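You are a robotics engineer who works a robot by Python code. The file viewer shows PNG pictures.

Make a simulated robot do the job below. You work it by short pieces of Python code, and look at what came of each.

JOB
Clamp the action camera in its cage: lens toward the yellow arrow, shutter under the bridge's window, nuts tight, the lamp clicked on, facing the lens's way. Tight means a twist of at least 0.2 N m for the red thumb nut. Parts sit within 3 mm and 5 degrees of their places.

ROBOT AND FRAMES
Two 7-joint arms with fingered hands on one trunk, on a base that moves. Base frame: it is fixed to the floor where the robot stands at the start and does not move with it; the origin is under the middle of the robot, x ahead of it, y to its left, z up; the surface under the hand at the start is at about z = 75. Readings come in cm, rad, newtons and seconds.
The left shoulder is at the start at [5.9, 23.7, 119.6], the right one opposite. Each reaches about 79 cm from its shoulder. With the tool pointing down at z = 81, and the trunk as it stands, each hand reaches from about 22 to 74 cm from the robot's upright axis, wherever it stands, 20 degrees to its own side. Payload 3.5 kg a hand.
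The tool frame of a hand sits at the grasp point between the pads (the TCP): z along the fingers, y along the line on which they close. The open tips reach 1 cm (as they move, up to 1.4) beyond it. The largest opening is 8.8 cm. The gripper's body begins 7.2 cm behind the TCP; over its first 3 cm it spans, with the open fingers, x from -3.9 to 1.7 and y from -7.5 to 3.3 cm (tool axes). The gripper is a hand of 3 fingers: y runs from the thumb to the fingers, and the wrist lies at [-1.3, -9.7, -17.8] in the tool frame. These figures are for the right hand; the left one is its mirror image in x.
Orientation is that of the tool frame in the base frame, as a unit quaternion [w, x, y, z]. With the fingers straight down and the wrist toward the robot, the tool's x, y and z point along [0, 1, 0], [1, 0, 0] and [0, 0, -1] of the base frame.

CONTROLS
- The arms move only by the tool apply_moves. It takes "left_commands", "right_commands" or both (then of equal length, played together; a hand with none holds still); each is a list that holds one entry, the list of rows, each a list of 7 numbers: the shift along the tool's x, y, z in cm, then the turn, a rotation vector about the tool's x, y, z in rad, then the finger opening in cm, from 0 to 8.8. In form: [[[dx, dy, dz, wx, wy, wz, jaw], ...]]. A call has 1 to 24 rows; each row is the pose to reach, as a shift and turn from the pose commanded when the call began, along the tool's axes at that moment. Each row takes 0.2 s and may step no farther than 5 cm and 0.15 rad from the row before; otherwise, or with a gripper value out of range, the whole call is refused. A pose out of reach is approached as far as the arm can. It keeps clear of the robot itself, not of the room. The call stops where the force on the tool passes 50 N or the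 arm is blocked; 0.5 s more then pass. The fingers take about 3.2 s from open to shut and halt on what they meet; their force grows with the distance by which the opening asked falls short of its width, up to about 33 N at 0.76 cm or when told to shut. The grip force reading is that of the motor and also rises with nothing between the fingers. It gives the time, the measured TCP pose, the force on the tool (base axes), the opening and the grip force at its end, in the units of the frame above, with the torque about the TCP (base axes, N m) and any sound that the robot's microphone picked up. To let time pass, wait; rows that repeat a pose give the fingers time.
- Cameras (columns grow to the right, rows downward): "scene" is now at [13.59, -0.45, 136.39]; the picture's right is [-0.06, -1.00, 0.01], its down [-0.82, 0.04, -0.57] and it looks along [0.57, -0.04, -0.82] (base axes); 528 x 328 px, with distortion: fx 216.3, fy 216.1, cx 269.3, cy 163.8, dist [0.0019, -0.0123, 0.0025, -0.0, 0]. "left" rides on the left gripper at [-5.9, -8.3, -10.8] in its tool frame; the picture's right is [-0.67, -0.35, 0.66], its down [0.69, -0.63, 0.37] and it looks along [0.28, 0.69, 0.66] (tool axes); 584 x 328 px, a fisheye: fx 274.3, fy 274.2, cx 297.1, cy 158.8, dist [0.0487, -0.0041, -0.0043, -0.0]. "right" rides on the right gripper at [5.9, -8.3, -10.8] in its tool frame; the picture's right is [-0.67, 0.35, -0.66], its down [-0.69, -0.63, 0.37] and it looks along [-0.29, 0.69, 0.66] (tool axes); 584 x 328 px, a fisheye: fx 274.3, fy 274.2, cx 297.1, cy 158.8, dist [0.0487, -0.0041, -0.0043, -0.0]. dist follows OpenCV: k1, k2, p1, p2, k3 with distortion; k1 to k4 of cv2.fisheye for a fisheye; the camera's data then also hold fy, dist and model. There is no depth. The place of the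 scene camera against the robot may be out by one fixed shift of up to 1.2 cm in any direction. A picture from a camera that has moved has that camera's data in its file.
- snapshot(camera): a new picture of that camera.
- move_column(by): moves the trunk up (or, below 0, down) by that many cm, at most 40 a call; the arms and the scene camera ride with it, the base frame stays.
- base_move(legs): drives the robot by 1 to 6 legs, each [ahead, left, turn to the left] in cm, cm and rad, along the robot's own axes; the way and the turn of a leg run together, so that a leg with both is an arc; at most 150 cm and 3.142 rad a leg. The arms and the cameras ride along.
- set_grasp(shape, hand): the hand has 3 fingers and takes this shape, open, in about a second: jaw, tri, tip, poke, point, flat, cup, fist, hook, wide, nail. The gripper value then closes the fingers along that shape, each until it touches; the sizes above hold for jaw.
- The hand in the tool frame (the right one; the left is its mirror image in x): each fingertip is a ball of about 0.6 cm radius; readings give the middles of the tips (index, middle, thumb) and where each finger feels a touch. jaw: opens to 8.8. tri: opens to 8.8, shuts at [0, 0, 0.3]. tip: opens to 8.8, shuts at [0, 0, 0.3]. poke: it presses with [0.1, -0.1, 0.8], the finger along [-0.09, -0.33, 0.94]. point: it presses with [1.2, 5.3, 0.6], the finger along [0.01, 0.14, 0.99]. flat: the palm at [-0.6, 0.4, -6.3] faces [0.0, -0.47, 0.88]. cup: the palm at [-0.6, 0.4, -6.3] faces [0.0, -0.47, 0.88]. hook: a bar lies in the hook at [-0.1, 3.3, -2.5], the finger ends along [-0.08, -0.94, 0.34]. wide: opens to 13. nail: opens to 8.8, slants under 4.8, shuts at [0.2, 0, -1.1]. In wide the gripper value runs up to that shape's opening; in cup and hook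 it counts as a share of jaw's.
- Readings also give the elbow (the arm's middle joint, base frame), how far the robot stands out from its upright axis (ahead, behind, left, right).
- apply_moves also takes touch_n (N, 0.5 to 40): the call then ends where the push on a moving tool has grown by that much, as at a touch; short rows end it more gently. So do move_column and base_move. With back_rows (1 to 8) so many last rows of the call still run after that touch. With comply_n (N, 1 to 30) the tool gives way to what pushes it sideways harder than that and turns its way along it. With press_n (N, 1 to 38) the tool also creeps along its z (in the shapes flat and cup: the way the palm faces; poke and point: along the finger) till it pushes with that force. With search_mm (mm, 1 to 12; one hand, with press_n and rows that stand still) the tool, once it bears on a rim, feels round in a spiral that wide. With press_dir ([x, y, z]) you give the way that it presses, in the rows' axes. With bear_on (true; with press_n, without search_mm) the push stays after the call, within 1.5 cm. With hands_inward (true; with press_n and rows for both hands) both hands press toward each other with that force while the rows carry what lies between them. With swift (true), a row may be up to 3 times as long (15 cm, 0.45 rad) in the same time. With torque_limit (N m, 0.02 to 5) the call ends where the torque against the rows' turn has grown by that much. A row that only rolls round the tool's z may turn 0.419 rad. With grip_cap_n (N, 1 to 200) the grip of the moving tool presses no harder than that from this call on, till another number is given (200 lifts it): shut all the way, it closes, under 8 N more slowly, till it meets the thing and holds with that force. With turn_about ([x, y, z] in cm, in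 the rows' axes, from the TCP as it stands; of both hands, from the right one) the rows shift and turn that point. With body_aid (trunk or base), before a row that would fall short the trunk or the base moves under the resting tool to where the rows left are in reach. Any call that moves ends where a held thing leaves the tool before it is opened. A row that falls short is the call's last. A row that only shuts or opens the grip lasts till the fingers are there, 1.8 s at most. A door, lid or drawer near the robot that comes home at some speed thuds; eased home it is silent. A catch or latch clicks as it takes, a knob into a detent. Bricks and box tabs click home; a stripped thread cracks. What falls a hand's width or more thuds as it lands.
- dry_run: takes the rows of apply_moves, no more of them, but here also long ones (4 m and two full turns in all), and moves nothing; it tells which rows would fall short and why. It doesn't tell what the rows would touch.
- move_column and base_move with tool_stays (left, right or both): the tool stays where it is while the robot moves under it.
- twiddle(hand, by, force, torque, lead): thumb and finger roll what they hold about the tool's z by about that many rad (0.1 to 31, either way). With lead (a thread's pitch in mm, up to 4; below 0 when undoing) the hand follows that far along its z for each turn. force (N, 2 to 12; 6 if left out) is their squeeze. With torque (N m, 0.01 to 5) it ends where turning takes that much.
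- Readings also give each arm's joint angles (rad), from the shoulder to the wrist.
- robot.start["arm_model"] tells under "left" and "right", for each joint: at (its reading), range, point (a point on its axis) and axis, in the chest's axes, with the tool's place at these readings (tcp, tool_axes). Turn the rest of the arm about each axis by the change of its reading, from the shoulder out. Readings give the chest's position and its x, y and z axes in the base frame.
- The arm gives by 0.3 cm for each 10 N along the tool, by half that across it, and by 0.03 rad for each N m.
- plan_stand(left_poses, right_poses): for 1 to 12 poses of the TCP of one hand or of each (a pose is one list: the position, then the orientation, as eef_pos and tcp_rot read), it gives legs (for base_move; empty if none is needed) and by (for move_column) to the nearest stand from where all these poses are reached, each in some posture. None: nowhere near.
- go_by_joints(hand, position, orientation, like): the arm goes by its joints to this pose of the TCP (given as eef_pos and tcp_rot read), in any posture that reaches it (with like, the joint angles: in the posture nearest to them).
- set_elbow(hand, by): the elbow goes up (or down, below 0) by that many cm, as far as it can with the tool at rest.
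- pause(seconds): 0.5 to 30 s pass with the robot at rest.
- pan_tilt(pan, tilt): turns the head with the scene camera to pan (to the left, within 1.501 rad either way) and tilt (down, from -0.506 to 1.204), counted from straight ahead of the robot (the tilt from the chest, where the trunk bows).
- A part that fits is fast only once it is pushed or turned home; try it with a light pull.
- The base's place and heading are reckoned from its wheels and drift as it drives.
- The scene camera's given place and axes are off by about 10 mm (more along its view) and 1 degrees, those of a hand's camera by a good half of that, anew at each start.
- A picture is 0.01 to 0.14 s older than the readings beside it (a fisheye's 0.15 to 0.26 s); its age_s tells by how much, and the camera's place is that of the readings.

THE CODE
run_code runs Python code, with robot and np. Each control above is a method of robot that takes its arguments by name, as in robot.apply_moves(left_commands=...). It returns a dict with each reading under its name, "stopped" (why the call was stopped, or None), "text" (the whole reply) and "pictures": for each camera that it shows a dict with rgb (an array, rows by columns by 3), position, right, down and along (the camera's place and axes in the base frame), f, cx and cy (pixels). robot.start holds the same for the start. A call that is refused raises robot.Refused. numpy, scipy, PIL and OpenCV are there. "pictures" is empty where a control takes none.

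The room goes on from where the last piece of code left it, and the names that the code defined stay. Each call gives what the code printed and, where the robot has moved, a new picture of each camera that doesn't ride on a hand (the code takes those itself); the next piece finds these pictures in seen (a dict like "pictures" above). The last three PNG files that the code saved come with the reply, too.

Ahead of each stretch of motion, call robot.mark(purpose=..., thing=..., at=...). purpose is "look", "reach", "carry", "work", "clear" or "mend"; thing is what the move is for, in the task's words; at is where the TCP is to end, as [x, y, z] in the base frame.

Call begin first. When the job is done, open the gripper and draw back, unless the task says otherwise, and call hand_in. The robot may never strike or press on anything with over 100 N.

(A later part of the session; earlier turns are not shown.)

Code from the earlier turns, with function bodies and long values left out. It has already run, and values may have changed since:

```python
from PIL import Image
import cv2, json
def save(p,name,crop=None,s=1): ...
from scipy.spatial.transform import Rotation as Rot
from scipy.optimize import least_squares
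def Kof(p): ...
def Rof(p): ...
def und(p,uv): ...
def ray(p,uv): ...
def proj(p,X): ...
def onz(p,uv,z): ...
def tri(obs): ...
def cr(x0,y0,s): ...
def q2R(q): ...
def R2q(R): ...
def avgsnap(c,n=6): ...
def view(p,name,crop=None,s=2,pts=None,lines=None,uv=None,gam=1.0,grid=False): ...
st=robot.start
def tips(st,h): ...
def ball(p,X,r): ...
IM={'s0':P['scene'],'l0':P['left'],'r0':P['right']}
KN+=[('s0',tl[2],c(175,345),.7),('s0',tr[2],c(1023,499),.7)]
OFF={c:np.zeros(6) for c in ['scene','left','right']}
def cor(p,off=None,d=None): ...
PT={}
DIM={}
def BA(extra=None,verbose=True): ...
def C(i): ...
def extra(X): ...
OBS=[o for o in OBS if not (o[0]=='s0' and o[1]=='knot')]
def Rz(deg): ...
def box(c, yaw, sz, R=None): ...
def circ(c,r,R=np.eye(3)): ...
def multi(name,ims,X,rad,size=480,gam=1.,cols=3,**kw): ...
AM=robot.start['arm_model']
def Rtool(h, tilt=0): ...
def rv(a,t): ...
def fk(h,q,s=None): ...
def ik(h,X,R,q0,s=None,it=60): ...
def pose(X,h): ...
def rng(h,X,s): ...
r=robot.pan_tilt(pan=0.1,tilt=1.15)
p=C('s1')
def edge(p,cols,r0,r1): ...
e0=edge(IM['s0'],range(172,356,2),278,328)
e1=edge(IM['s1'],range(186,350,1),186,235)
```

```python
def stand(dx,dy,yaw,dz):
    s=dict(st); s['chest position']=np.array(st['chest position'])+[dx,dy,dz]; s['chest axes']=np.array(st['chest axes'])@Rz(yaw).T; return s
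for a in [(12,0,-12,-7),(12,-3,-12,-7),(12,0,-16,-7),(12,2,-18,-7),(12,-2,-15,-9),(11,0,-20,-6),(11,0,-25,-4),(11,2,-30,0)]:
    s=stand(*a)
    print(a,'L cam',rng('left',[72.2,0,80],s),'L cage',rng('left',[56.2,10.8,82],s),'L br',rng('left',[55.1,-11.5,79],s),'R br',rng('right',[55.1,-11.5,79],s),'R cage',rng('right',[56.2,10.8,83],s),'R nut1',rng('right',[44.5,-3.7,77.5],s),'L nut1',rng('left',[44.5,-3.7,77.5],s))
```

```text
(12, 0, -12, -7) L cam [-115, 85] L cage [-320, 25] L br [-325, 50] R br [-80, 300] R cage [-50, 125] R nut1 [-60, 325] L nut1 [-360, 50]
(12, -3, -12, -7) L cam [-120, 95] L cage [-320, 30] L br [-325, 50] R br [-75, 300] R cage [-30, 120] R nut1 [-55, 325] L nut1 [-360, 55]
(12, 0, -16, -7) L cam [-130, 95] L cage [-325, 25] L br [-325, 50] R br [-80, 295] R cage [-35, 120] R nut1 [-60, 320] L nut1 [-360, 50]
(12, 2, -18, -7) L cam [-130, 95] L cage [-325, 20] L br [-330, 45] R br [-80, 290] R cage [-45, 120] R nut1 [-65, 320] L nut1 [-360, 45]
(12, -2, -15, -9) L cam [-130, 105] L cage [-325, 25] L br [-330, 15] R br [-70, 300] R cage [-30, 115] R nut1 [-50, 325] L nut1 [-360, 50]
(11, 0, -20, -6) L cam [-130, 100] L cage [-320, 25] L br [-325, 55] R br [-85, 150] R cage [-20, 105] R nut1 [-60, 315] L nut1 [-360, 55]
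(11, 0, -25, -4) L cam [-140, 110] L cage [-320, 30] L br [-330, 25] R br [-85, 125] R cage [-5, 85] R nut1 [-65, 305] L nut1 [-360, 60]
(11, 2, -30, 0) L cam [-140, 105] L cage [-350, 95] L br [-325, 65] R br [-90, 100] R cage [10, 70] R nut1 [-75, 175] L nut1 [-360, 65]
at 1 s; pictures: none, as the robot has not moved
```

```python
s=stand(12,-3,-14,-6)
rs=np.random.RandomState(0); rg=np.array(AM['left']['range'])
for k in range(12):
    q,ok=ik('left',np.array([55.9,11.3,81.5]),Rtool(31.6),np.array(st['left_joint angles'])+rs.randn(7)*.4,s)
    if ok: print(q.round(2),fk('left',q,s)[2][3].round(1))
robot.mark(purpose='reach',thing='action camera',at=[72.2,-0.2,80.0])
cur=robot.move_column(by=-6); print(cur['text'])
IM['s2'],_=avgsnap('scene');IM['l2'],_=avgsnap('left');IM['r2'],_=avgsnap('right')
view(IM['l2'],'l.png');view(IM['r2'],'r.png')
```

```text
[ 0.78  1.01 -1.06  2.27  1.42 -2.42  2.97] [ 44.9  35.9 101. ]
[ 0.78  1.01 -1.06  2.27  1.42 -2.43  2.97] [ 44.8  35.9 100.9]
[ 0.78  1.01 -1.06  2.27  1.42 -2.43  2.97] [ 44.9  35.9 100.9]
[ 0.69  0.96 -0.95  2.27  1.42 -2.51  2.95] [43.6 35.8 98.7]
[ 0.78  1.01 -1.06  2.27  1.42 -2.43  2.97] [ 44.8  35.9 100.9]
[ 0.78  1.01 -1.06  2.27  1.42 -2.43  2.97] [ 44.8  35.9 100.9]
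[ 0.77  1.01 -1.05  2.27  1.42 -2.44  2.97] [ 44.7  35.9 100.7]
[ 0.46  0.76 -0.66  2.26  1.37 -2.74  2.82] [38.8 33.9 92. ]
[ 0.78  1.01 -1.06  2.27  1.42 -2.42  2.97] [ 44.9  35.9 101. ]
[ 0.71  0.98 -0.98  2.27  1.42 -2.49  2.96] [43.9 35.9 99.3]
[ 0.75  1.   -1.03  2.27  1.42 -2.45  2.97] [ 44.5  35.9 100.3]
[ 0.78  1.01 -1.05  2.27  1.42 -2.43  2.97] [ 44.8  35.9 100.8]
time: 2.5
left_eef_pos: [50.52, 15.2, 99.7]
left_tcp_rot: [0.0, 0.706, 0.708, 0.0]
left_ft_force: [0.2, 0.2, 0.7]
left_ft_torque: [0.0, 0.0, 0.0]
left_opening: 8.78
left_finger_force: 0.1
left_shape: jaw
left_fingertips: [[-0.46, 4.92, 0.23], [0.85, 4.97, 0.29], [0.04, -5.08, 0.13]]
left_joint angles: [1.478, 1.134, -1.056, 2.136, 1.609, -1.799, 1.894]
left_elbow: [31.16, 43.5, 115.21]
right_eef_pos: [46.01, -17.98, 93.86]
right_tcp_rot: [0.001, 0.707, 0.707, 0.0]
right_ft_force: [0.1, -0.5, 0.2]
right_ft_torque: [0.0, 0.0, -0.02]
right_opening: 8.76
right_finger_force: 0.0
right_shape: jaw
right_fingertips: [[0.54, 4.94, 0.25], [-0.89, 5.0, 0.32], [0.02, -4.93, 0.03]]
right_joint angles: [0.674, -0.237, 0.159, 2.307, 0.967, -2.869, 1.11]
right_elbow: [21.86, -15.04, 87.22]
trunk travel left (down, up): [-20.5, 25.0]
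robot x, y, heading: [-0.06, -0.18, -0.005]
stands out: [56.9, 23.0, 49.8, 31.3]
chest position: [2.25, 0.1, 112.68]
chest axes: [[0.9857, -0.0001, -0.1684], [0.0, 1.0, -0.0006], [0.1684, 0.0006, 0.9857]]
head pan, tilt: [0.099, 1.152]
at 2 s; pictures: scene, l.png, r.png
```

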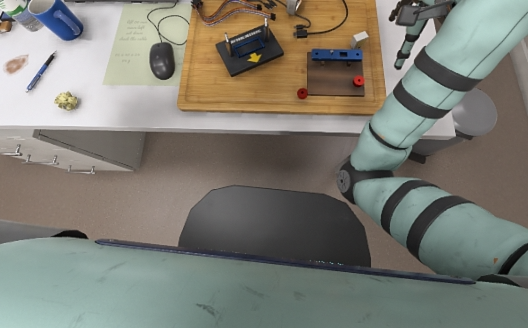

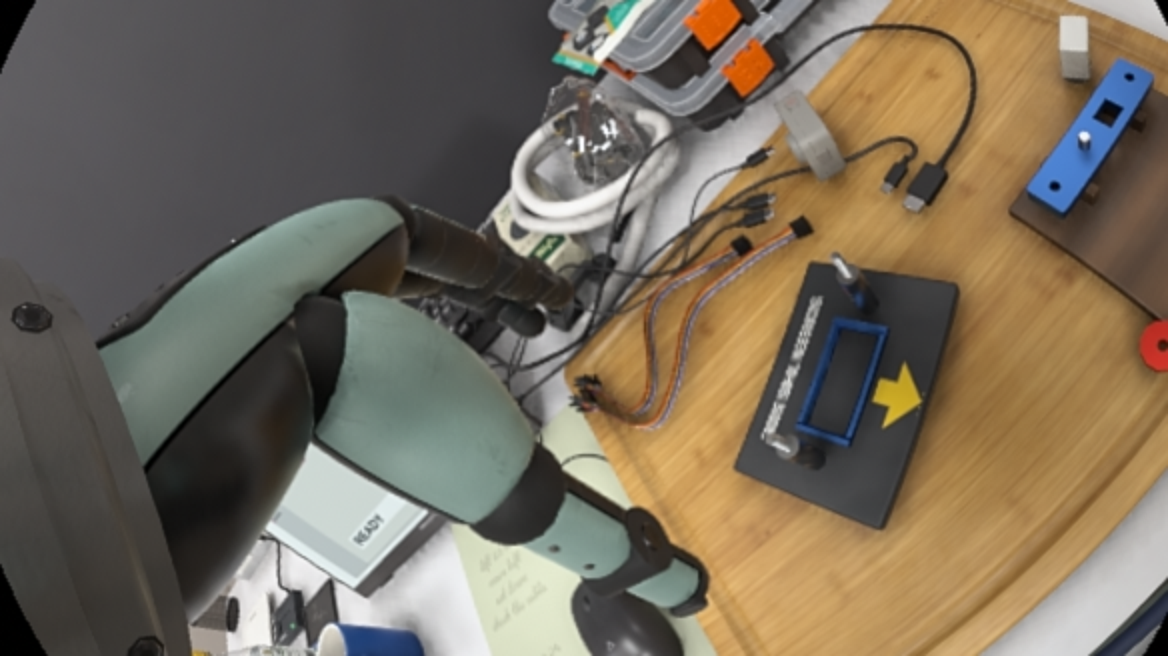

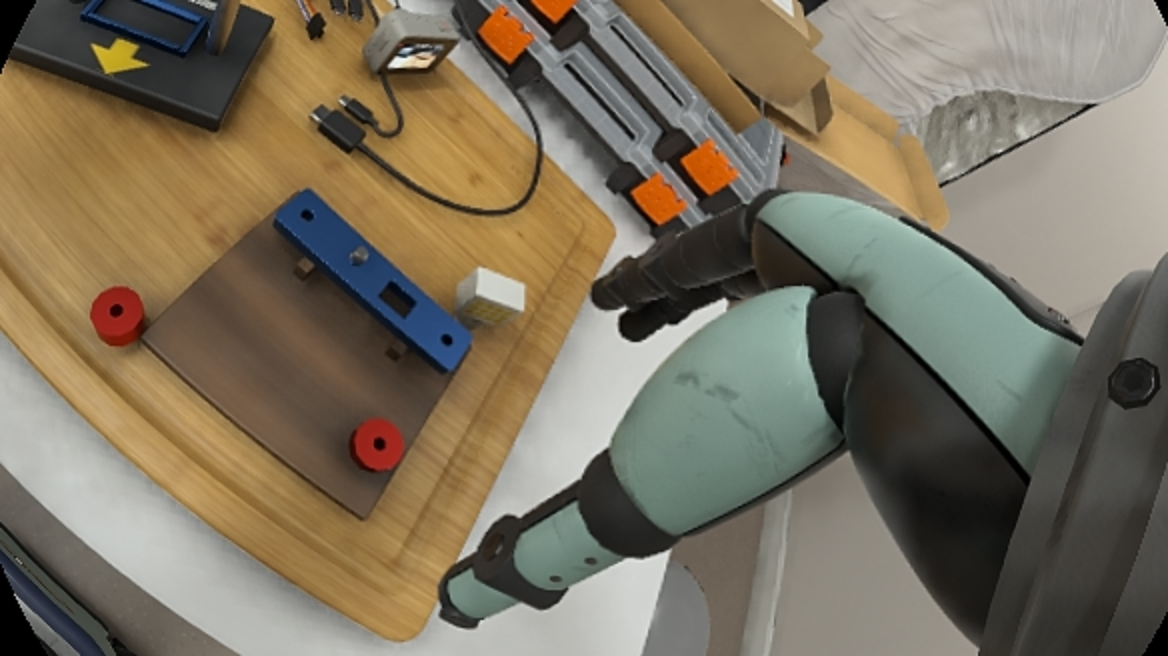

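```python
e2=edge(IM['s2'],range(190,335,8),180,230)
for z in (86,75): print(z,np.array([onz(C('s2'),u,z)[:2] for u in e2]).round(1).tolist())
cur2=cur
def stand(dx,dy,yaw):
    s=dict(cur2); s['chest position']=Rz(yaw)@np.array(cur2['chest position'])+[dx,dy,0]; s['chest axes']=np.array(cur2['chest axes'])@Rz(yaw).T; return s
def margin(h,X,R,s,q0):
    rg=np.array(AM[h]['range']); X=np.array(X,float)
    def f(q):
        p,Rr,pts,ax=fk(h,q,s); m=np.minimum(q-rg[:,0],rg[:,1]-q); m[3]=min(q[3]-.3,rg[3,1]-q[3])
        return np.r_[(X-p)*1.,30*Rot.from_matrix(R@Rr.T).as_rotvec(),np.clip(.5-m,0,None)**2*3,.02*(q-q0)]
    r=least_squares(f,np.clip(q0,rg[:,0]+.01,rg[:,1]-.01),bounds=(rg[:,0],rg[:,1]),max_nfev=60); q=r.x
    m=np.minimum(q-rg[:,0],rg[:,1]-q)
    return (round(float(m.min()),2) if np.linalg.norm(r.fun[:6])<.2 else -1),int(m.argmin())+1
for a in [(11,-3,-14),(11,-6,-10),(11,-6,-6),(11,-8,-8),(10,-6,-12),(11,-4,-8)]:
    s=stand(*a)
    print(a,'Lcam-109',margin('left',[72.2,0,80],Rtool(-109),s,np.array([1.2,.3,-.8,.8,2.1,-1.7,-1.2])),'Lcage32',margin('left',[55.9,11.3,81.5],Rtool(32),s,np.array([.6,.8,-.8,2.2,1.4,-2.5,2.8])),margin('left',[55.9,11.3,90],Rtool(32),s,np.array([.6,.8,-.8,2.2,1.4,-2.5,2.8])),
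     'Lcam71',margin('left',[72.8,0,80],Rtool(71),s,np.array([1.2,0,-.3,.8,.6,-2.1,2.6])),'Lcage-148',margin('left',[55.9,11.3,81.5],Rtool(-148),s,np.array([1.2,.8,-.8,1.3,2.,-2,-1.2])),
     'Rbr184',margin('right',[55.1,-11.5,79],Rtool(184),s,np.array([1.2,.6,-1.2,1.,2.,-2,-2])),'Rcage32',margin('right',[53.6,15,84],Rtool(32),s,np.array([1.2,0,-.6,1,1,-1.4,.5])))
```

```text
86 [[14.0, 15.4], [15.6, 14.2], [17.1, 13.0], [18.1, 11.6], [18.6, 10.2], [19.1, 8.8], [19.3, 7.4], [19.2, 5.9], [19.2, 4.4], [19.3, 2.9], [19.3, 1.5], [19.3, -0.0], [19.2, -1.5], [19.2, -2.9], [19.2, -4.4], [19.2, -5.8], [19.2, -7.3], [19.1, -8.7], [18.7, -10.2]]
75 [[13.9, 19.5], [15.9, 18.0], [17.8, 16.5], [19.2, 14.8], [19.8, 13.0], [20.4, 11.2], [20.7, 9.3], [20.6, 7.4], [20.6, 5.5], [20.6, 3.6], [20.7, 1.7], [20.6, -0.1], [20.6, -2.0], [20.6, -3.9], [20.6, -5.7], [20.6, -7.6], [20.6, -9.4], [20.4, -11.3], [19.9, -13.1]]
(11, -3, -14) Lcam-109 (0.77, 5) Lcage32 (-1, 7) (-1, 7) Lcam71 (0.35, 2) Lcage-148 (0.4, 5) Rbr184 (0.32, 5) Rcage32 (0.28, 2)
(11, -6, -10) Lcam-109 (0.71, 5) Lcage32 (0.23, 4) (0.05, 7) Lcam71 (0.38, 2) Lcage-148 (0.36, 5) Rbr184 (0.34, 5) Rcage32 (0.25, 2)
(11, -6, -6) Lcam-109 (0.45, 5) Lcage32 (0.28, 4) (0.09, 7) Lcam71 (0.38, 2) Lcage-148 (0.36, 5) Rbr184 (0.32, 5) Rcage32 (0.34, 2)
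(11, -8, -8) Lcam-109 (0.65, 5) Lcage32 (0.24, 4) (0.1, 4) Lcam71 (0.41, 2) Lcage-148 (0.34, 5) Rbr184 (0.35, 5) Rcage32 (0.22, 2)
(10, -6, -12) Lcam-109 (0.75, 5) Lcage32 (0.23, 4) (0.07, 7) Lcam71 (0.41, 2) Lcage-148 (0.35, 5) Rbr184 (0.34, 2) Rcage32 (0.2, 2)
(11, -4, -8) Lcam-109 (0.48, 5) Lcage32 (0.2, 7) (0.02, 7) Lcam71 (0.36, 2) Lcage-148 (0.38, 5) Rbr184 (0.31, 5) Rcage32 (0.36, 2)
at 2 s; pictures: none, as the robot has not moved
```

```python
for i in IM: IM[i]['epoch']=0
cur=robot.base_move(legs=[[10.8,-6.0,-0.1]]); print(cur['text'])
def grab(c,name,n=5):
    p,_=avgsnap(c,n); p['epoch']=1; p['st']={k:v for k,v in cur.items() if k not in('pictures','text')}; IM[name]=p; return p
grab('scene','s3');grab('left','l3');grab('right','r3')
view(IM['l3'],'l.png');view(IM['r3'],'r.png')
```

```text
time: 4.3
left_eef_pos: [62.23, 3.62, 99.59]
left_tcp_rot: [-0.001, 0.741, 0.671, 0.0]
left_ft_force: [0.6, 0.3, -0.1]
left_ft_torque: [-0.01, 0.02, 0.01]
left_opening: 8.78
left_finger_force: 0.0
left_shape: jaw
left_fingertips: [[-0.46, 4.92, 0.23], [0.85, 4.97, 0.29], [0.04, -5.08, 0.13]]
left_joint angles: [1.477, 1.133, -1.054, 2.135, 1.609, -1.799, 1.894]
left_elbow: [45.49, 33.67, 115.11]
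right_eef_pos: [54.36, -28.82, 93.88]
right_tcp_rot: [-0.001, 0.741, 0.671, -0.002]
right_ft_force: [0.2, 0.2, 0.0]
right_ft_torque: [-0.02, -0.01, 0.01]
right_opening: 8.76
right_finger_force: 0.0
right_shape: jaw
right_fingertips: [[0.54, 4.94, 0.25], [-0.89, 5.0, 0.32], [0.02, -4.93, 0.03]]
right_joint angles: [0.672, -0.239, 0.159, 2.309, 0.967, -2.871, 1.108]
right_elbow: [30.53, -23.75, 87.33]
trunk travel left (down, up): [-20.4, 25.0]
robot x, y, heading: [10.46, -6.56, -0.098]
stands out: [57.0, 25.6, 49.8, 31.3]
chest position: [12.78, -6.69, 112.59]
chest axes: [[0.9809, -0.0976, -0.1685], [0.0989, 0.9951, -0.0007], [0.1678, -0.016, 0.9857]]
head pan, tilt: [0.099, 1.152]
at 4 s; pictures: scene, l.png, r.png
```

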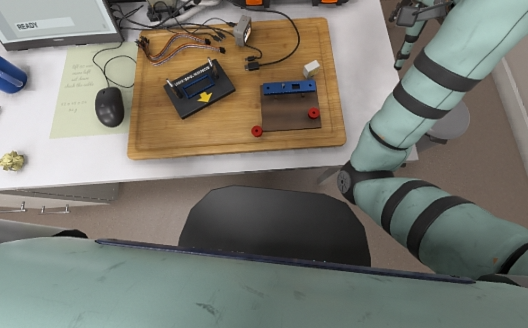

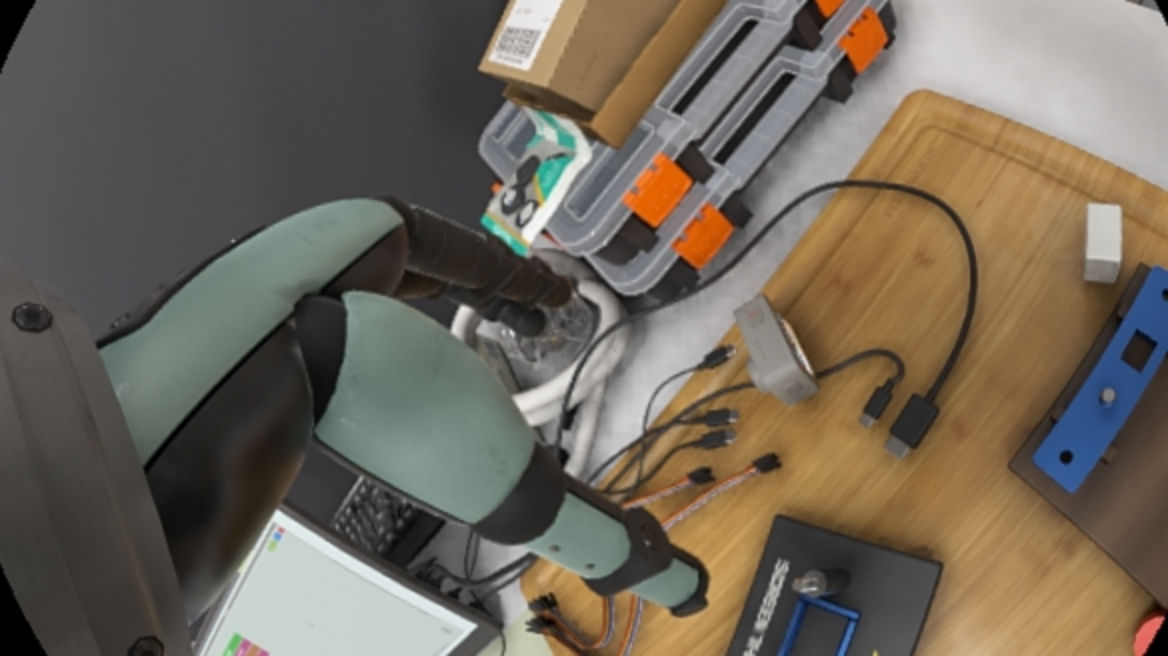

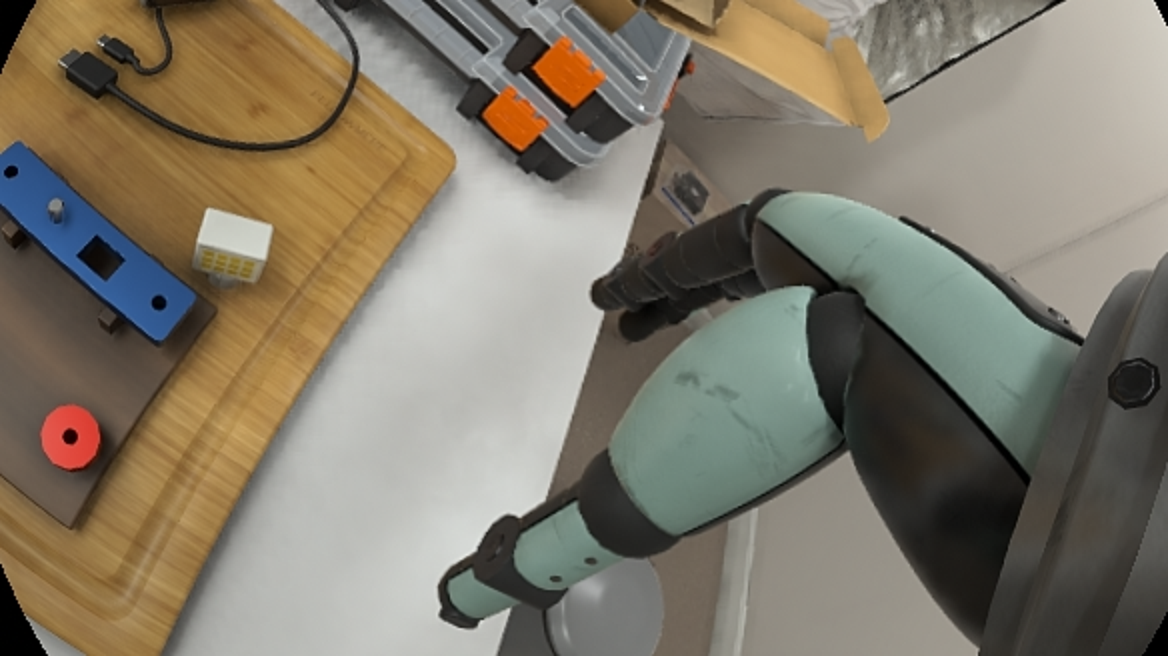

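```python
from scipy.spatial.transform import Slerp
from scipy.interpolate import PchipInterpolator
def now(h): return np.array(cur[h+'_eef_pos'],float),q2R(cur[h+'_tcp_rot'])
def head(R): return np.degrees(np.arctan2(R[1,1],R[0,1]))
def mkrows(h,wps,jaw,n=None,step=2.5,astep=.125):
    p0,R0=now(h); Ps=[p0]+[np.array(w[0],float) for w in wps]; Rs=[R0]+[Rtool(w[1]) if np.isscalar(w[1]) else w[1] for w in wps]
    d=[max(np.linalg.norm(Ps[i+1]-Ps[i])/step,Rot.from_matrix(Rs[i].T@Rs[i+1]).magnitude()/astep,1e-3) for i in range(len(wps))]
    t=np.r_[0,np.cumsum(d)]; n=n or min(24,max(1,int(np.ceil(t[-1]*1.1))))
    u=np.arange(1,n+1)/n; u=u-.1*np.sin(2*np.pi*u)/(2*np.pi)*(n<24); tt=np.clip(u*t[-1],0,t[-1])
    PP=PchipInterpolator(t,np.array(Ps))(tt); RR=Slerp(t,Rot.from_matrix(np.array(Rs)))(tt).as_matrix()
    rows=[];prev=np.zeros(3)
    for p,R in zip(PP,RR):
        w=Rot.from_matrix(R0.T@R).as_rotvec(); a=np.linalg.norm(w)
        if a>1e-6 and np.linalg.norm(w-prev)>np.linalg.norm(w*(1-2*np.pi/a)-prev): w=w*(1-2*np.pi/a)
        prev=w; rows.append([*map(float,R0.T@(p-p0)),*map(float,w),float(jaw)])
    return rows
def brief(r,hs=('left','right')):
    keep=[l for l in r['text'].split('\n') if not any(l.startswith(k) for k in ('trunk','robot x','stands','chest axes','head pan')) and not any(l.startswith(o+'_') for o in ('left','right') if o not in hs)]
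    print('\n'.join(keep))
    for h in hs:
        R=q2R(r[h+'_tcp_rot']); print(h,'heading',head(R).round(2),'z',R[:,2])
def do(h,rows,**kw):
    global cur
    cur=robot.apply_moves(**{h+'_commands':[rows]},**kw); brief(cur,(h,)); return cur
def go(h,wps,jaw,n=None,step=2.5,astep=.125,**kw): return do(h,mkrows(h,wps,jaw,n,step,astep),**kw)
def dry(h,wps,jaw=5,**kw): print(robot.dry_run(**{h+'_commands':[mkrows(h,wps,jaw,**kw)]})['text'])
dry('left',[([72.2,-.2,88],-109),([72.2,-.2,79.8],-109)])
dry('left',[([72.2,-.2,88],-109),([72.2,-.2,79.8],-109),([72,0,89],-109),([64,5,90],-40),([55.9,11.3,89],31.6),([55.9,11.3,81],31.6)])
dry('right',[([55,-20,91],90),([55.1,-11.5,86],183.7),([55.1,-11.5,79],183.7),([55.1,-11.5,87],183.7),([55.5,0,89],110),([56.2,10.8,87],31.6),([56.2,10.8,83],31.6)])
```

```text
every row is in reach
left fingertips at the last pose, as now bent (base frame): [[70.1, -4.7, 79.8], [71.4, -5.3, 79.7], [73.8, 4.5, 79.9]]
every row is in reach
left fingertips at the last pose, as now bent (base frame): [[60.3, 13.4, 81.0], [59.6, 14.6, 80.9], [51.6, 8.6, 81.1]]
right hand would fall short: row 1, 2, 3, 4, 5, 6, 7, 8, 9, 10, 11, 12, 13, 14, 15, 16 (row 1: the arm would meet the robot's body; short by 1.6 cm and 0.279 rad; another posture of the arm reaches the last pose; with body_aid the robot looks for a place from which the rows are in reach)
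right fingertips at the last pose, as now bent (base frame): [[60.1, 13.7, 83.0], [60.9, 12.5, 82.9], [51.9, 8.0, 83.1]]
at 4 s; pictures: scene
```

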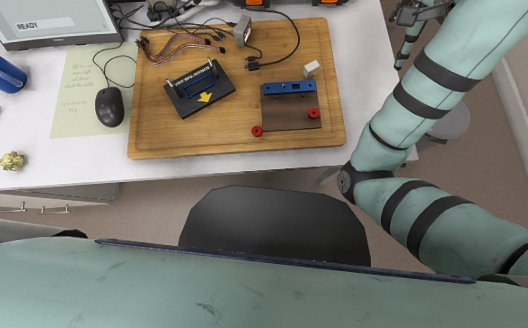

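```python
robot.mark(purpose='reach',thing='action camera',at=[72.2,-0.2,80.0])
go('left',[([72.2,-.2,86.5],-109)],5.2)
grab('scene','s4');grab('left','l4')
view(IM['l4'],'l.png',None,2.5)
```

```text
time: 8.7
left_eef_pos: [72.14, -0.21, 86.82]
left_tcp_rot: [0.002, 0.986, -0.165, -0.001]
left_ft_force: [-0.2, 0.3, 0.4]
left_ft_torque: [0.0, 0.0, 0.04]
left_opening: 5.08
left_finger_force: 0.0
left_shape: jaw
left_fingertips: [[-0.56, 3.3, 0.28], [0.83, 3.23, 0.3], [0.07, -3.26, 0.32]]
left_joint angles: [1.339, 0.552, -0.808, 0.784, 2.313, -1.799, -0.857]
left_elbow: [49.9, 20.08, 105.31]
left joints allow a turn about the tool's z of: [0.175, -2.967]
chest position: [12.82, -6.71, 112.59]
left heading -109.0 z [-0.003 -0.004 -1.   ]
at 9 s; pictures: scene, l.png
```

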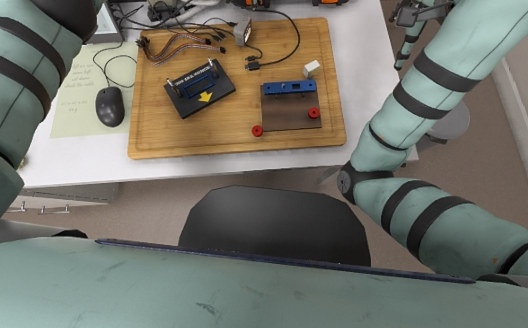

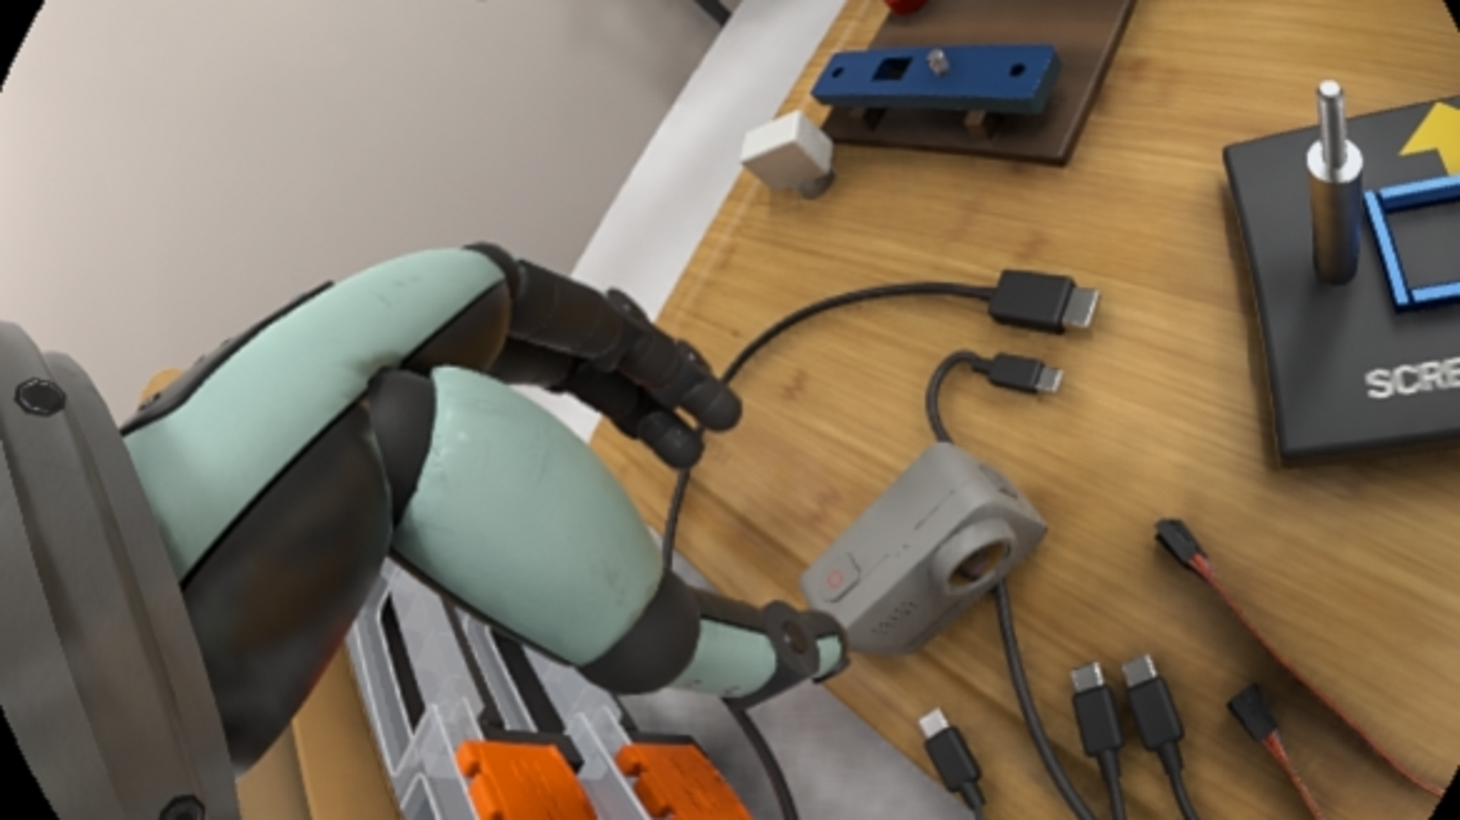

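```python
EP=np.zeros(3)
def cor(p,off=None,d=None,ep=None):
    off=OFF[p['cam']] if off is None else off
    if d is not None: off=off+d
    ep=EP if ep is None else ep
    q=dict(p); R=Rof(p); t=np.array(p['position'])+R@off[:3]; R=R@Rot.from_rotvec(off[3:]).as_matrix()
    if p.get('epoch',1)==0:
        Q=rv([0,0,1.],ep[2]); t=Q@t+[ep[0],ep[1],0]; R=Q@R
    q['position']=t; q['right'],q['down'],q['along']=R.T; return q
def BA(extra=None,verbose=True,only=None,sp=.04,sr=.0015):
    global EP
    from collections import Counter
    cnt=Counter(o[1] for o in OBS); names=sorted(n for n in cnt if cnt[n]>1); ni={n:i for i,n in enumerate(names)}
    ob=[o for o in OBS if o[1] in ni]; ims=sorted({o[0] for o in ob}|{o[0] for o in KN}); cams=['scene','left','right']
    for n in names:
        if n not in PT: PT[n]=tri([(C(o[0]),o[2]) for o in ob if o[1]==n])[0]
    x=np.r_[np.concatenate([OFF[c] for c in cams]),EP,np.concatenate([DIM.get(i,np.zeros(6)) for i in ims]),np.concatenate([PT[n] for n in names])]
    o0=21+6*len(ims)
    pr=np.r_[[1]*3,[.015]*3,[.5]*3,[.01]*3,[.5]*3,[.01]*3,[.4,.4,.008],([sp]*3+[sr]*3)*len(ims)]
    by={}
    for i in ims:
        a=[o for o in ob if o[0]==i]; b=[o for o in KN if o[0]==i]
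        by[i]=(np.array([ni[o[1]] for o in a],int),np.array([o[1] for o in b]).reshape(-1,3),np.array([o[2] for o in a+b],float),np.array([o[3] for o in a+b]))
    import scipy.sparse as sps
    for it in range(10):
        X=x[o0:].reshape(-1,3); H=np.zeros((len(x),len(x))); g=np.zeros(len(x)); cost=0;nn=0
        for j,i in enumerate(ims):
            k=cams.index(IM[i]['cam']); idx,KX,uv,sg=by[i]; XX=np.r_[X[idx],KX]; off=x[6*k:6*k+6]+x[21+6*j:27+6*j]; ep=x[18:21]
            q=cor(IM[i],off,None,ep); u0=proj(q,XX); e=(u0-uv)/sg[:,None]; w=1/np.sqrt(1+(e**2).sum(1)/6); W=np.repeat(w/sg,2)
            J=np.zeros((2*len(XX),len(x)))
            for a in range(6):
                dd=np.zeros(6);dd[a]=1e-5; col=(proj(cor(IM[i],off+dd,None,ep),XX)-u0).ravel()/1e-5; J[:,6*k+a]=col;J[:,21+6*j+a]=col
            for a in range(3):
                dd=np.zeros(3);dd[a]=1e-5; J[:,18+a]=(proj(cor(IM[i],off,None,ep+dd),XX)-u0).ravel()/1e-5
                dp=(proj(q,XX+dd)-u0)/1e-5; m=np.arange(len(idx)); J[2*m,o0+3*idx+a]=dp[m,0]; J[2*m+1,o0+3*idx+a]=dp[m,1]
            J=sps.csr_matrix(J*W[:,None]); r_=(u0-uv).ravel()*W; H+=(J.T@J).toarray(); g+=J.T@r_; cost+=r_@r_; nn+=len(r_)
        H[np.arange(o0),np.arange(o0)]+=1/pr**2; g[:o0]+=x[:o0]/pr**2
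        for a,b,ax,d0,s in (extra or []):
            if a not in ni or (b and b not in ni): continue
            ii=[o0+3*ni[a]+ax]+([o0+3*ni[b]+ax] if b else []); v=np.array([1,-1.])[:len(ii)]/s; r_=v@x[ii]-d0/s; H[np.ix_(ii,ii)]+=np.outer(v,v); g[ii]+=v*r_
        H[np.diag_indices(len(x))]+=1e-3; dx=-np.linalg.solve(H,g); x=x+dx
        if np.abs(dx).max()<3e-3: break
    sd=np.sqrt(np.diag(np.linalg.inv(H))); EP=x[18:21].copy()
    for k,c in enumerate(cams): OFF[c]=x[6*k:6*k+6].copy(); print(c,OFF[c],'+-',sd[6*k:6*k+6])
    for j,i in enumerate(ims): DIM[i]=x[21+6*j:27+6*j].copy()
    for n in names: PT[n]=x[o0+3*ni[n]:o0+3*ni[n]+3].copy()
    print('EP',EP,'chi2',round(cost,1),'n',nn,'pts',len(names),'it',it)
    if verbose:
        for n in names:
            if n[0]=='_' or (only is not None and n not in only): continue
            print(n,PT[n],'sd',sd[o0+3*ni[n]:o0+3*ni[n]+3].round(2),'err',' '.join('%s:%.1f'%(o[0],np.linalg.norm(proj(C(o[0]),PT[n])[0]-o[2])) for o in ob if o[1]==n))
def add(i,f,s=.5,**kw):
    global OBS
    for k,uv in kw.items():
        OBS=[o for o in OBS if not(o[0]==i and o[1]==k)]; OBS.append((i,k,np.array(f(*uv)),s))
f2=cr(0,0,2);f25=cr(0,0,2.5)
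add('l4',f25,holeL=(1017,70),holeR=(838,73),win=(891,69),stud=(936,55),shut=(835,579),postR=(1329,88),plFR=(1224,148),plBR=(1282,456),arrR=(1398,155),usb=(1033,298))
add('l3',f2,holeL=(1066,457),win=(1139,349),stud=(1107,396),shut=(754,315),plFR=(942,563),plBR=(778,515),usb=(914,420),lat1=(658,190),lat2=(703,236),con1=(767,463),con2=(701,477))
add('l2',f2,holeL=(1054,186),holeR=(1129,77),win=(1108,112),stud=(1084,138),arrow=(923,400),arrR=(904,362),arrL=(883,429),plFR=(958,283),plBR=(809,262),plFL=(883,528),plBL=(734,467),usb=(928,182),con1=(801,226),con2=(741,246),lat2=(748,67),nut1=(1162,345))
add('r2',f2,holeL=(307,215),holeR=(447,340),win=(397,297),nut1=(116,310),nut2=(379,444),arrow=(106,76),arrL=(89,44),arrR=(151,65),usb=(342,130),lat2=(505,35),lat3=(709,167),lat4=(658,199),trayFR=(364,518))
add('r3',f2,holeL=(10,172),holeR=(159,302),win=(100,257),stud=(56,204),nut2=(69,436),usb=(93,74),lat3=(568,73),lat4=(515,119),trayFR=(73,528))
tl=tips(cur,'left'); KN+=[('l4',tl[0],f25(717,407),1.5),('l4',tl[1],f25(680,445),1.5)]
EX=[('holeL','holeR',2,0,.03),('arrL','arrR',2,0,.02),('arrow','arrR',2,0,.02),('plFL','plFR',2,0,.07),('plBR','plFR',2,0,.07),('plBL','plFL',2,0,.07),('postL','postR',2,0,.1)]
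BA(EX)
def ortho(p,X,half,res):
    g=np.arange(-half,half+1e-6,res); A,B=np.meshgrid(g,g); pts=np.c_[X[0]-B.ravel(),X[1]-A.ravel(),np.full(A.size,X[2])]
    uv=proj(p,pts).astype(np.float32).reshape(len(g),len(g),2)
    return cv2.remap(p['rgb'],uv[...,0],uv[...,1],cv2.INTER_CUBIC),uv
ims=[ortho(C(i),[60,0,76.7],22,.09)[0] for i in ['s3','l2','l3','l4','r0','r3']]
Image.fromarray(np.vstack([np.hstack(ims[:3]),np.hstack(ims[3:])])).save('o.png')
```

```text
scene [ 0.423  0.513  1.925 -0.006 -0.005 -0.004] +- [0.267 0.21  0.168 0.004 0.004 0.004]
left [ 0.122  0.076  0.145 -0.005  0.002  0.   ] +- [0.064 0.077 0.086 0.003 0.003 0.002]
right [ 0.385  0.223  0.592  0.019  0.008 -0.006] +- [0.093 0.087 0.103 0.004 0.003 0.003]
EP [ 0.019 -0.23   0.001] chi2 73.3 n 296 pts 31 it 5
arrL [52.098 10.727 78.766] sd [0.07 0.07 0.09] err s0:0.2 r0:0.2 l0:0.4 l2:0.3 r2:0.4
arrR [54.312  7.299 78.767] sd [0.07 0.06 0.09] err s0:0.5 r0:0.2 l0:0.1 l4:0.3 l2:0.3 r2:0.5
arrow [51.801  7.966 78.764] sd [0.07 0.06 0.09] err s0:0.8 r0:0.4 l0:0.5 l2:0.2 r2:1.0
boxc [88.34  -3.135 87.132] sd [0.33 0.12 0.23] err s0:0.3 r0:0.0 l0:0.1
con1 [67.201  5.685 78.126] sd [0.11 0.07 0.18] err s0:0.4 r0:0.2 l0:0.2 l3:0.1 l2:0.2
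con2 [69.872  9.771 78.112] sd [0.13 0.08 0.19] err s0:0.7 r0:0.4 l0:0.2 l3:0.4 l2:0.3
holeL [54.583 -6.298 80.065] sd [0.05 0.05 0.09] err s0:0.2 r0:0.2 l0:0.2 l4:0.0 l3:0.2 l2:0.4 r2:0.4 r3:0.6
holeR [ 55.264 -16.212  80.065] sd [0.07 0.06 0.09] err s0:0.2 r0:0.3 l0:0.1 l4:0.1 l2:0.2 r2:0.8 r3:0.2
knot [ 69.009 -10.577  77.451] sd [0.18 0.1  0.24] err r0:0.2 l0:0.2
lab [ 94.386 -18.022  98.193] sd [0.91 0.18 0.3 ] err s0:0.0 r0:0.0
lat1 [83.633 -2.598 85.374] sd [0.26 0.09 0.22] err s0:0.2 r0:0.1 l0:0.3 l3:0.2
lat2 [82.916 -2.225 79.594] sd [0.2 0.1 0.2] err s0:0.3 r0:0.2 l0:0.0 l3:0.5 l2:0.4 r2:0.1
lat3 [ 84.323 -23.421  85.359] sd [0.48 0.14 0.29] err s0:0.3 r0:0.3 r2:0.2 r3:0.2
lat4 [ 83.734 -23.067  79.483] sd [0.5  0.15 0.36] err s0:0.5 r0:0.4 r2:0.0 r3:0.4
nut1 [44.407 -3.664 78.594] sd [0.07 0.07 0.12] err s0:0.2 r0:0.2 l0:0.1 l2:0.1 r2:0.3
nut2 [ 48.471 -16.873  79.512] sd [0.09 0.07 0.15] err s0:0.2 r0:0.5 r2:0.5 r3:0.1
plBL [56.386 19.526 78.66 ] sd [0.11 0.09 0.13] err s0:0.4 l0:0.3 l2:0.5
plBR [64.114  7.155 78.632] sd [0.06 0.05 0.1 ] err r0:0.5 l0:0.1 l4:0.2 l3:0.9 l2:0.3
plFL [47.751 14.108 78.664] sd [0.08 0.08 0.11] err s0:0.2 r0:0.7 l0:0.1 l2:0.5
plFR [55.507  1.807 78.634] sd [0.06 0.05 0.09] err s0:0.2 r0:0.5 l0:0.1 l4:0.6 l3:0.3 l2:0.7
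postL [53.292 14.898 85.462] sd [0.1  0.08 0.12] err s0:0.6 l0:0.2
postR [58.476  6.478 85.485] sd [0.07 0.05 0.08] err s0:0.9 r0:0.5 l0:0.5 l4:0.1
rimBL [55.656 14.761 79.086] sd [0.11 0.1  0.2 ] err r0:0.3 l0:0.3
rimBR [59.321  8.584 79.414] sd [0.12 0.08 0.19] err r0:0.1 l0:0.1
rimFL [52.566 12.799 79.17 ] sd [0.1  0.09 0.18] err r0:0.3 l0:0.3
rimFR [56.428  6.659 79.188] sd [0.1  0.08 0.18] err r0:0.1 l0:0.1
shut [72.958 -0.506 82.01 ] sd [0.06 0.07 0.11] err r0:0.4 l0:0.3 l4:0.2 l3:0.1
stud [54.827 -9.719 80.908] sd [0.06 0.05 0.09] err s0:0.2 r0:0.6 l0:0.3 l4:0.3 l3:0.6 l2:0.5 r3:0.5
trayFR [ 45.629 -18.825  77.561] sd [0.1  0.07 0.17] err s0:0.3 r0:0.1 r2:0.2 r3:0.3
usb [62.433 -2.468 77.874] sd [0.05 0.05 0.1 ] err s0:0.3 r0:0.2 l0:0.1 l4:0.8 l3:0.4 l2:0.6 r2:0.1 r3:0.7
win [ 54.934 -12.79   80.123] sd [0.06 0.06 0.09] err s0:0.5 r0:0.3 l0:0.4 l4:0.3 l3:0.5 l2:0.1 r2:0.4 r3:0.6
at 9 s; pictures: o.png
```

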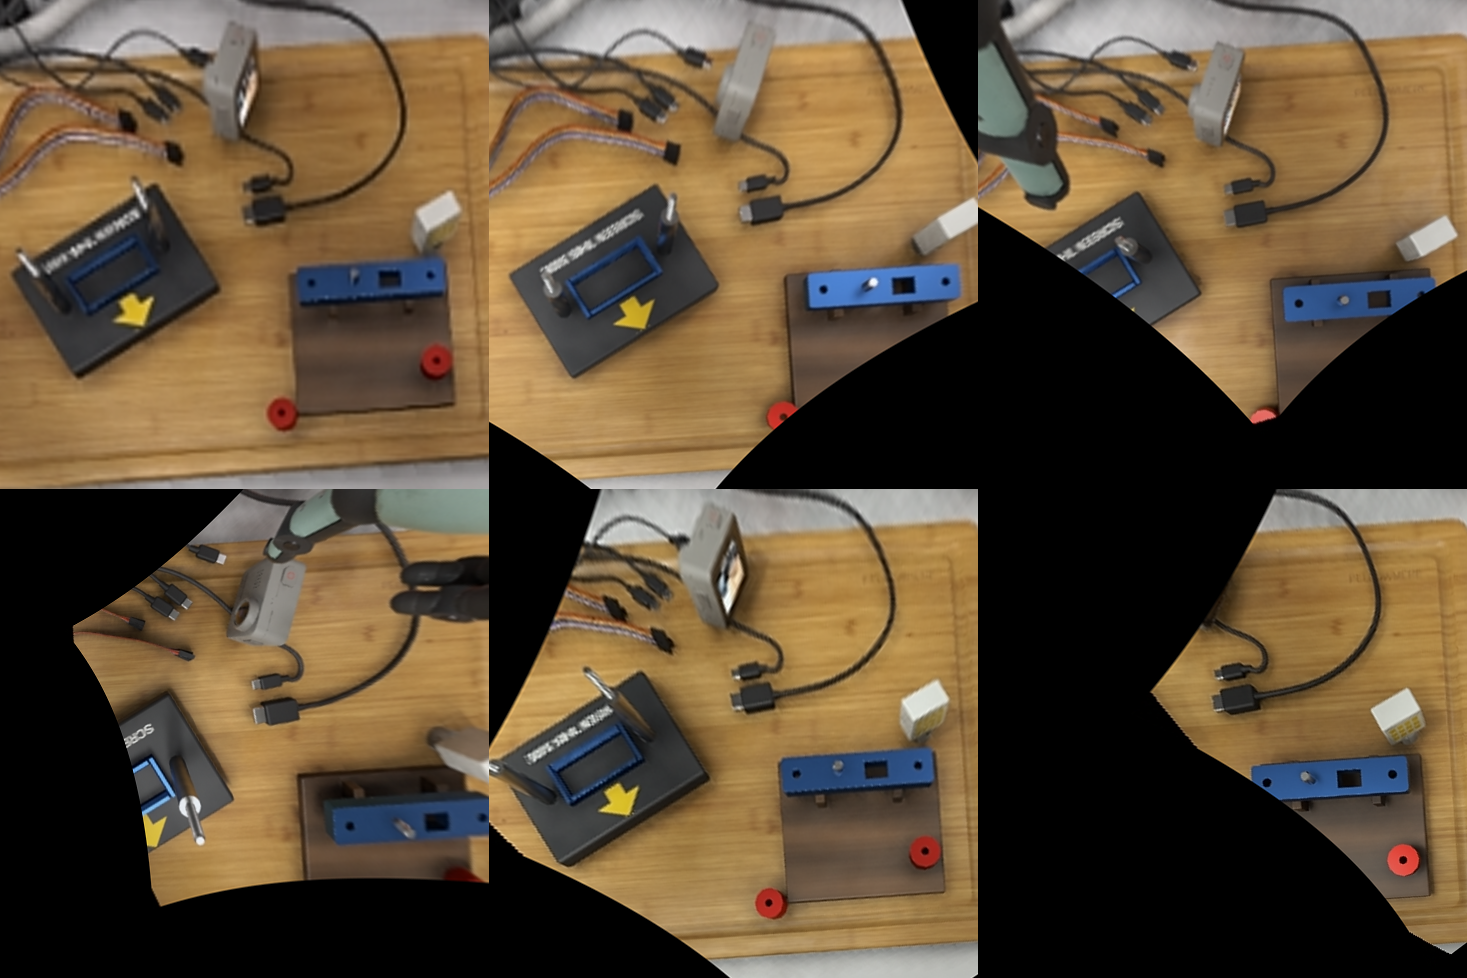

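```python
def gsd(p,X):
    d=np.array(X)-p['position']; r=np.linalg.norm(d); return r/p['f']/np.sqrt(abs(d[2])/r)
def match(i,j,X,half=1.2,srch=.6,res=.05,col=False):
    a,b=C(i),C(j); A,ua=ortho(a,X,half,res); B,ub=ortho(b,X,half+srch,res)
    for p,u in ((a,ua),(b,ub[int(srch/res):-int(srch/res),int(srch/res):-int(srch/res)])):
        h,w=p['rgb'].shape[:2]
        if u[...,0].min()<1 or u[...,1].min()<1 or u[...,0].max()>w-2 or u[...,1].max()>h-2: return None,0
        if p['model']=='fisheye' and np.hypot(u[...,0]-292,u[...,1]-164).max()>312: return None,0
    ga,gb=gsd(a,X),gsd(b,X); G=max(ga,gb)*1.1
    def pre(I,g):
        I=I.astype(np.float32); I=I if col else I.mean(2); I=cv2.GaussianBlur(I,(0,0),.7*np.sqrt(G*G-g*g)/res+.01); return I-cv2.GaussianBlur(I,(0,0),.8/res)*0
    M=cv2.matchTemplate(pre(B,gb),pre(A,ga),cv2.TM_CCOEFF_NORMED); _,mx,_,(u,v)=cv2.minMaxLoc(M)
    if min(u,v)<2 or max(u,v)>M.shape[0]-3: return None,0
    gy,gx=np.mgrid[-2:3,-2:3]; D=np.c_[gx.ravel()**2,gx.ravel()*gy.ravel(),gy.ravel()**2,gx.ravel(),gy.ravel(),np.ones(25)]
    c=np.linalg.lstsq(D,M[v-2:v+3,u-2:u+3].ravel(),rcond=None)[0]; Hs=np.array([[2*c[0],c[1]],[c[1],2*c[2]]]); ev=np.linalg.eigvalsh(-Hs)
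    if ev[0]<.15*ev[1]: return None,0
    s=-np.linalg.solve(Hs,c[3:5]); m=(M.shape[0]-1)/2
    Y=np.array(X)+[-(v+s[1]-m)*res,-(u+s[0]-m)*res,0]; return proj(b,Y)[0],mx
REF={}
def seed(i,X,half=1.2):
    n='_%d'%len(REF); REF[n]=(i,half); PT[n]=np.array(X,float); OBS.append((i,n,proj(C(i),X)[0],.35))
def track(js,thr=.88,srch=.6):
    for j in js:
        k=0
        for n,(i,half) in REF.items():
            if any(o[0]==j and o[1]==n for o in OBS): continue
            uv=[o[2] for o in OBS if o[0]==i and o[1]==n]
            if not uv: continue
            X=onz(C(i),uv[0],PT[n][2]); u,s=match(i,j,X,half,srch)
            if u is not None and s>thr: OBS.append((j,n,u,.4)); k+=1
        print(j,k,end='; ')
    print()
def prune(t=1.3):
    global OBS
    n0=len(OBS); OBS=[o for o in OBS if o[1][0]!='_' or REF[o[1]][0]==o[0] or np.linalg.norm(proj(C(o[0]),PT[o[1]])[0]-o[2])<t]; print('pruned',n0-len(OBS))
def seedboard(i,z=77.4,N=25):
    X0=np.array([58,0,z]); O,uv=ortho(C(i),X0,24,.08); hsv=cv2.cvtColor(O,cv2.COLOR_RGB2HSV)
    wood=((hsv[...,0]>12)&(hsv[...,0]<23)&(hsv[...,1]>90)&(hsv[...,2]>110)).astype(np.uint8); wood=cv2.erode(wood,np.ones((33,33),np.uint8))
    pts=cv2.goodFeaturesToTrack(cv2.GaussianBlur(O.mean(2).astype(np.float32),(0,0),1.5),N,.02,25,mask=wood,blockSize=15)
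    for u,v in pts.reshape(-1,2): seed(i,X0+[24-v*.08,24-u*.08,0])
for i in ['l4','r2','l2','r3']: seedboard(i)
BOARD=list(REF)
ax=np.array([-.524,.852,0]); fw=np.array([-.852,-.524,0]); c0=np.array([55.88,10.69,78.7])
seed('l2',c0+fw*3.4,1.3)
for t in (-3,-1,1): seed('l2',c0-fw*3.3+ax*t,.9)
for X in ([65.2,-4.4,77.55],[68,-12.9,77.55],[63.6,-8,77.55],[73.5,-10,77.55]): seed('l3',X,1.6)
track(list(IM))
EXB=[(n,BOARD[0],2,0,.06) for n in BOARD[1:]]
from collections import Counter
cnt=Counter(o[1] for o in OBS); b0=max(BOARD,key=lambda n:cnt[n]); EXB=[(n,b0,2,0,.08) for n in BOARD if n!=b0]
BA(EX+EXB,False); prune(); BA(EX+EXB,only=['holeL','holeR','postL','postR','shut','arrow']); print(PT[b0])
cc=np.array([71.25,.08,81.9])
multi('b.png',['s3','l2','l3','l4','r0','r2'],cc-[0,0,1.5],5,lines=box(cc,-19,(6.2,2.25,4.45)))
```

```text
s0 33; l0 44; r0 49; s1 36; s2 39; l2 14; r2 24; s3 33; l3 26; r3 15; s4 39; l4 8; 
scene [ 0.384  0.065  2.022 -0.01  -0.002 -0.004] +- [0.136 0.107 0.101 0.002 0.002 0.002]
left [ 0.07   0.036  0.223 -0.006  0.007 -0.   ] +- [0.054 0.057 0.072 0.002 0.002 0.002]
right [ 0.453  0.06   0.605  0.012  0.006 -0.009] +- [0.075 0.069 0.079 0.003 0.002 0.002]
EP [-0.041 -0.14   0.001] chi2 342.0 n 1160 pts 103 it 6
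pruned 5
scene [ 0.386  0.068  2.021 -0.01  -0.002 -0.004] +- [0.136 0.108 0.101 0.002 0.002 0.002]
left [ 0.072  0.031  0.22  -0.006  0.007 -0.001] +- [0.054 0.057 0.072 0.002 0.002 0.002]
right [ 0.456  0.056  0.599  0.012  0.006 -0.009] +- [0.075 0.069 0.079 0.003 0.002 0.002]
EP [-0.042 -0.133  0.   ] chi2 317.1 n 1150 pts 103 it 4
arrow [51.742  7.959 78.719] sd [0.06 0.06 0.08] err s0:0.7 r0:0.5 l0:0.4 l2:0.3 r2:0.8
holeL [54.54  -6.326 80.01 ] sd [0.05 0.05 0.08] err s0:0.1 r0:0.1 l0:0.3 l4:0.3 l3:0.2 l2:0.3 r2:0.2 r3:0.5
holeR [ 55.222 -16.25   80.009] sd [0.06 0.06 0.08] err s0:0.2 r0:0.3 l0:0.4 l4:0.6 l2:0.1 r2:0.5 r3:0.4
postL [53.228 14.893 85.444] sd [0.09 0.07 0.12] err s0:0.6 l0:0.2
postR [58.448  6.422 85.465] sd [0.06 0.05 0.07] err s0:1.0 r0:0.6 l0:1.1 l4:0.3
shut [72.933 -0.566 81.908] sd [0.06 0.06 0.1 ] err r0:0.5 l0:0.4 l4:0.5 l3:0.2
[ 68.712 -10.702  77.138]
s3 (225, 11) 14.1176
l2 (370, 31) 7.2727
l3 (346, 133) 6.0
l4 (294, 148) 3.3803
r0 (160, 13) 8.0
r2 (174, -15) 7.2727
at 9 s; pictures: b.png
```

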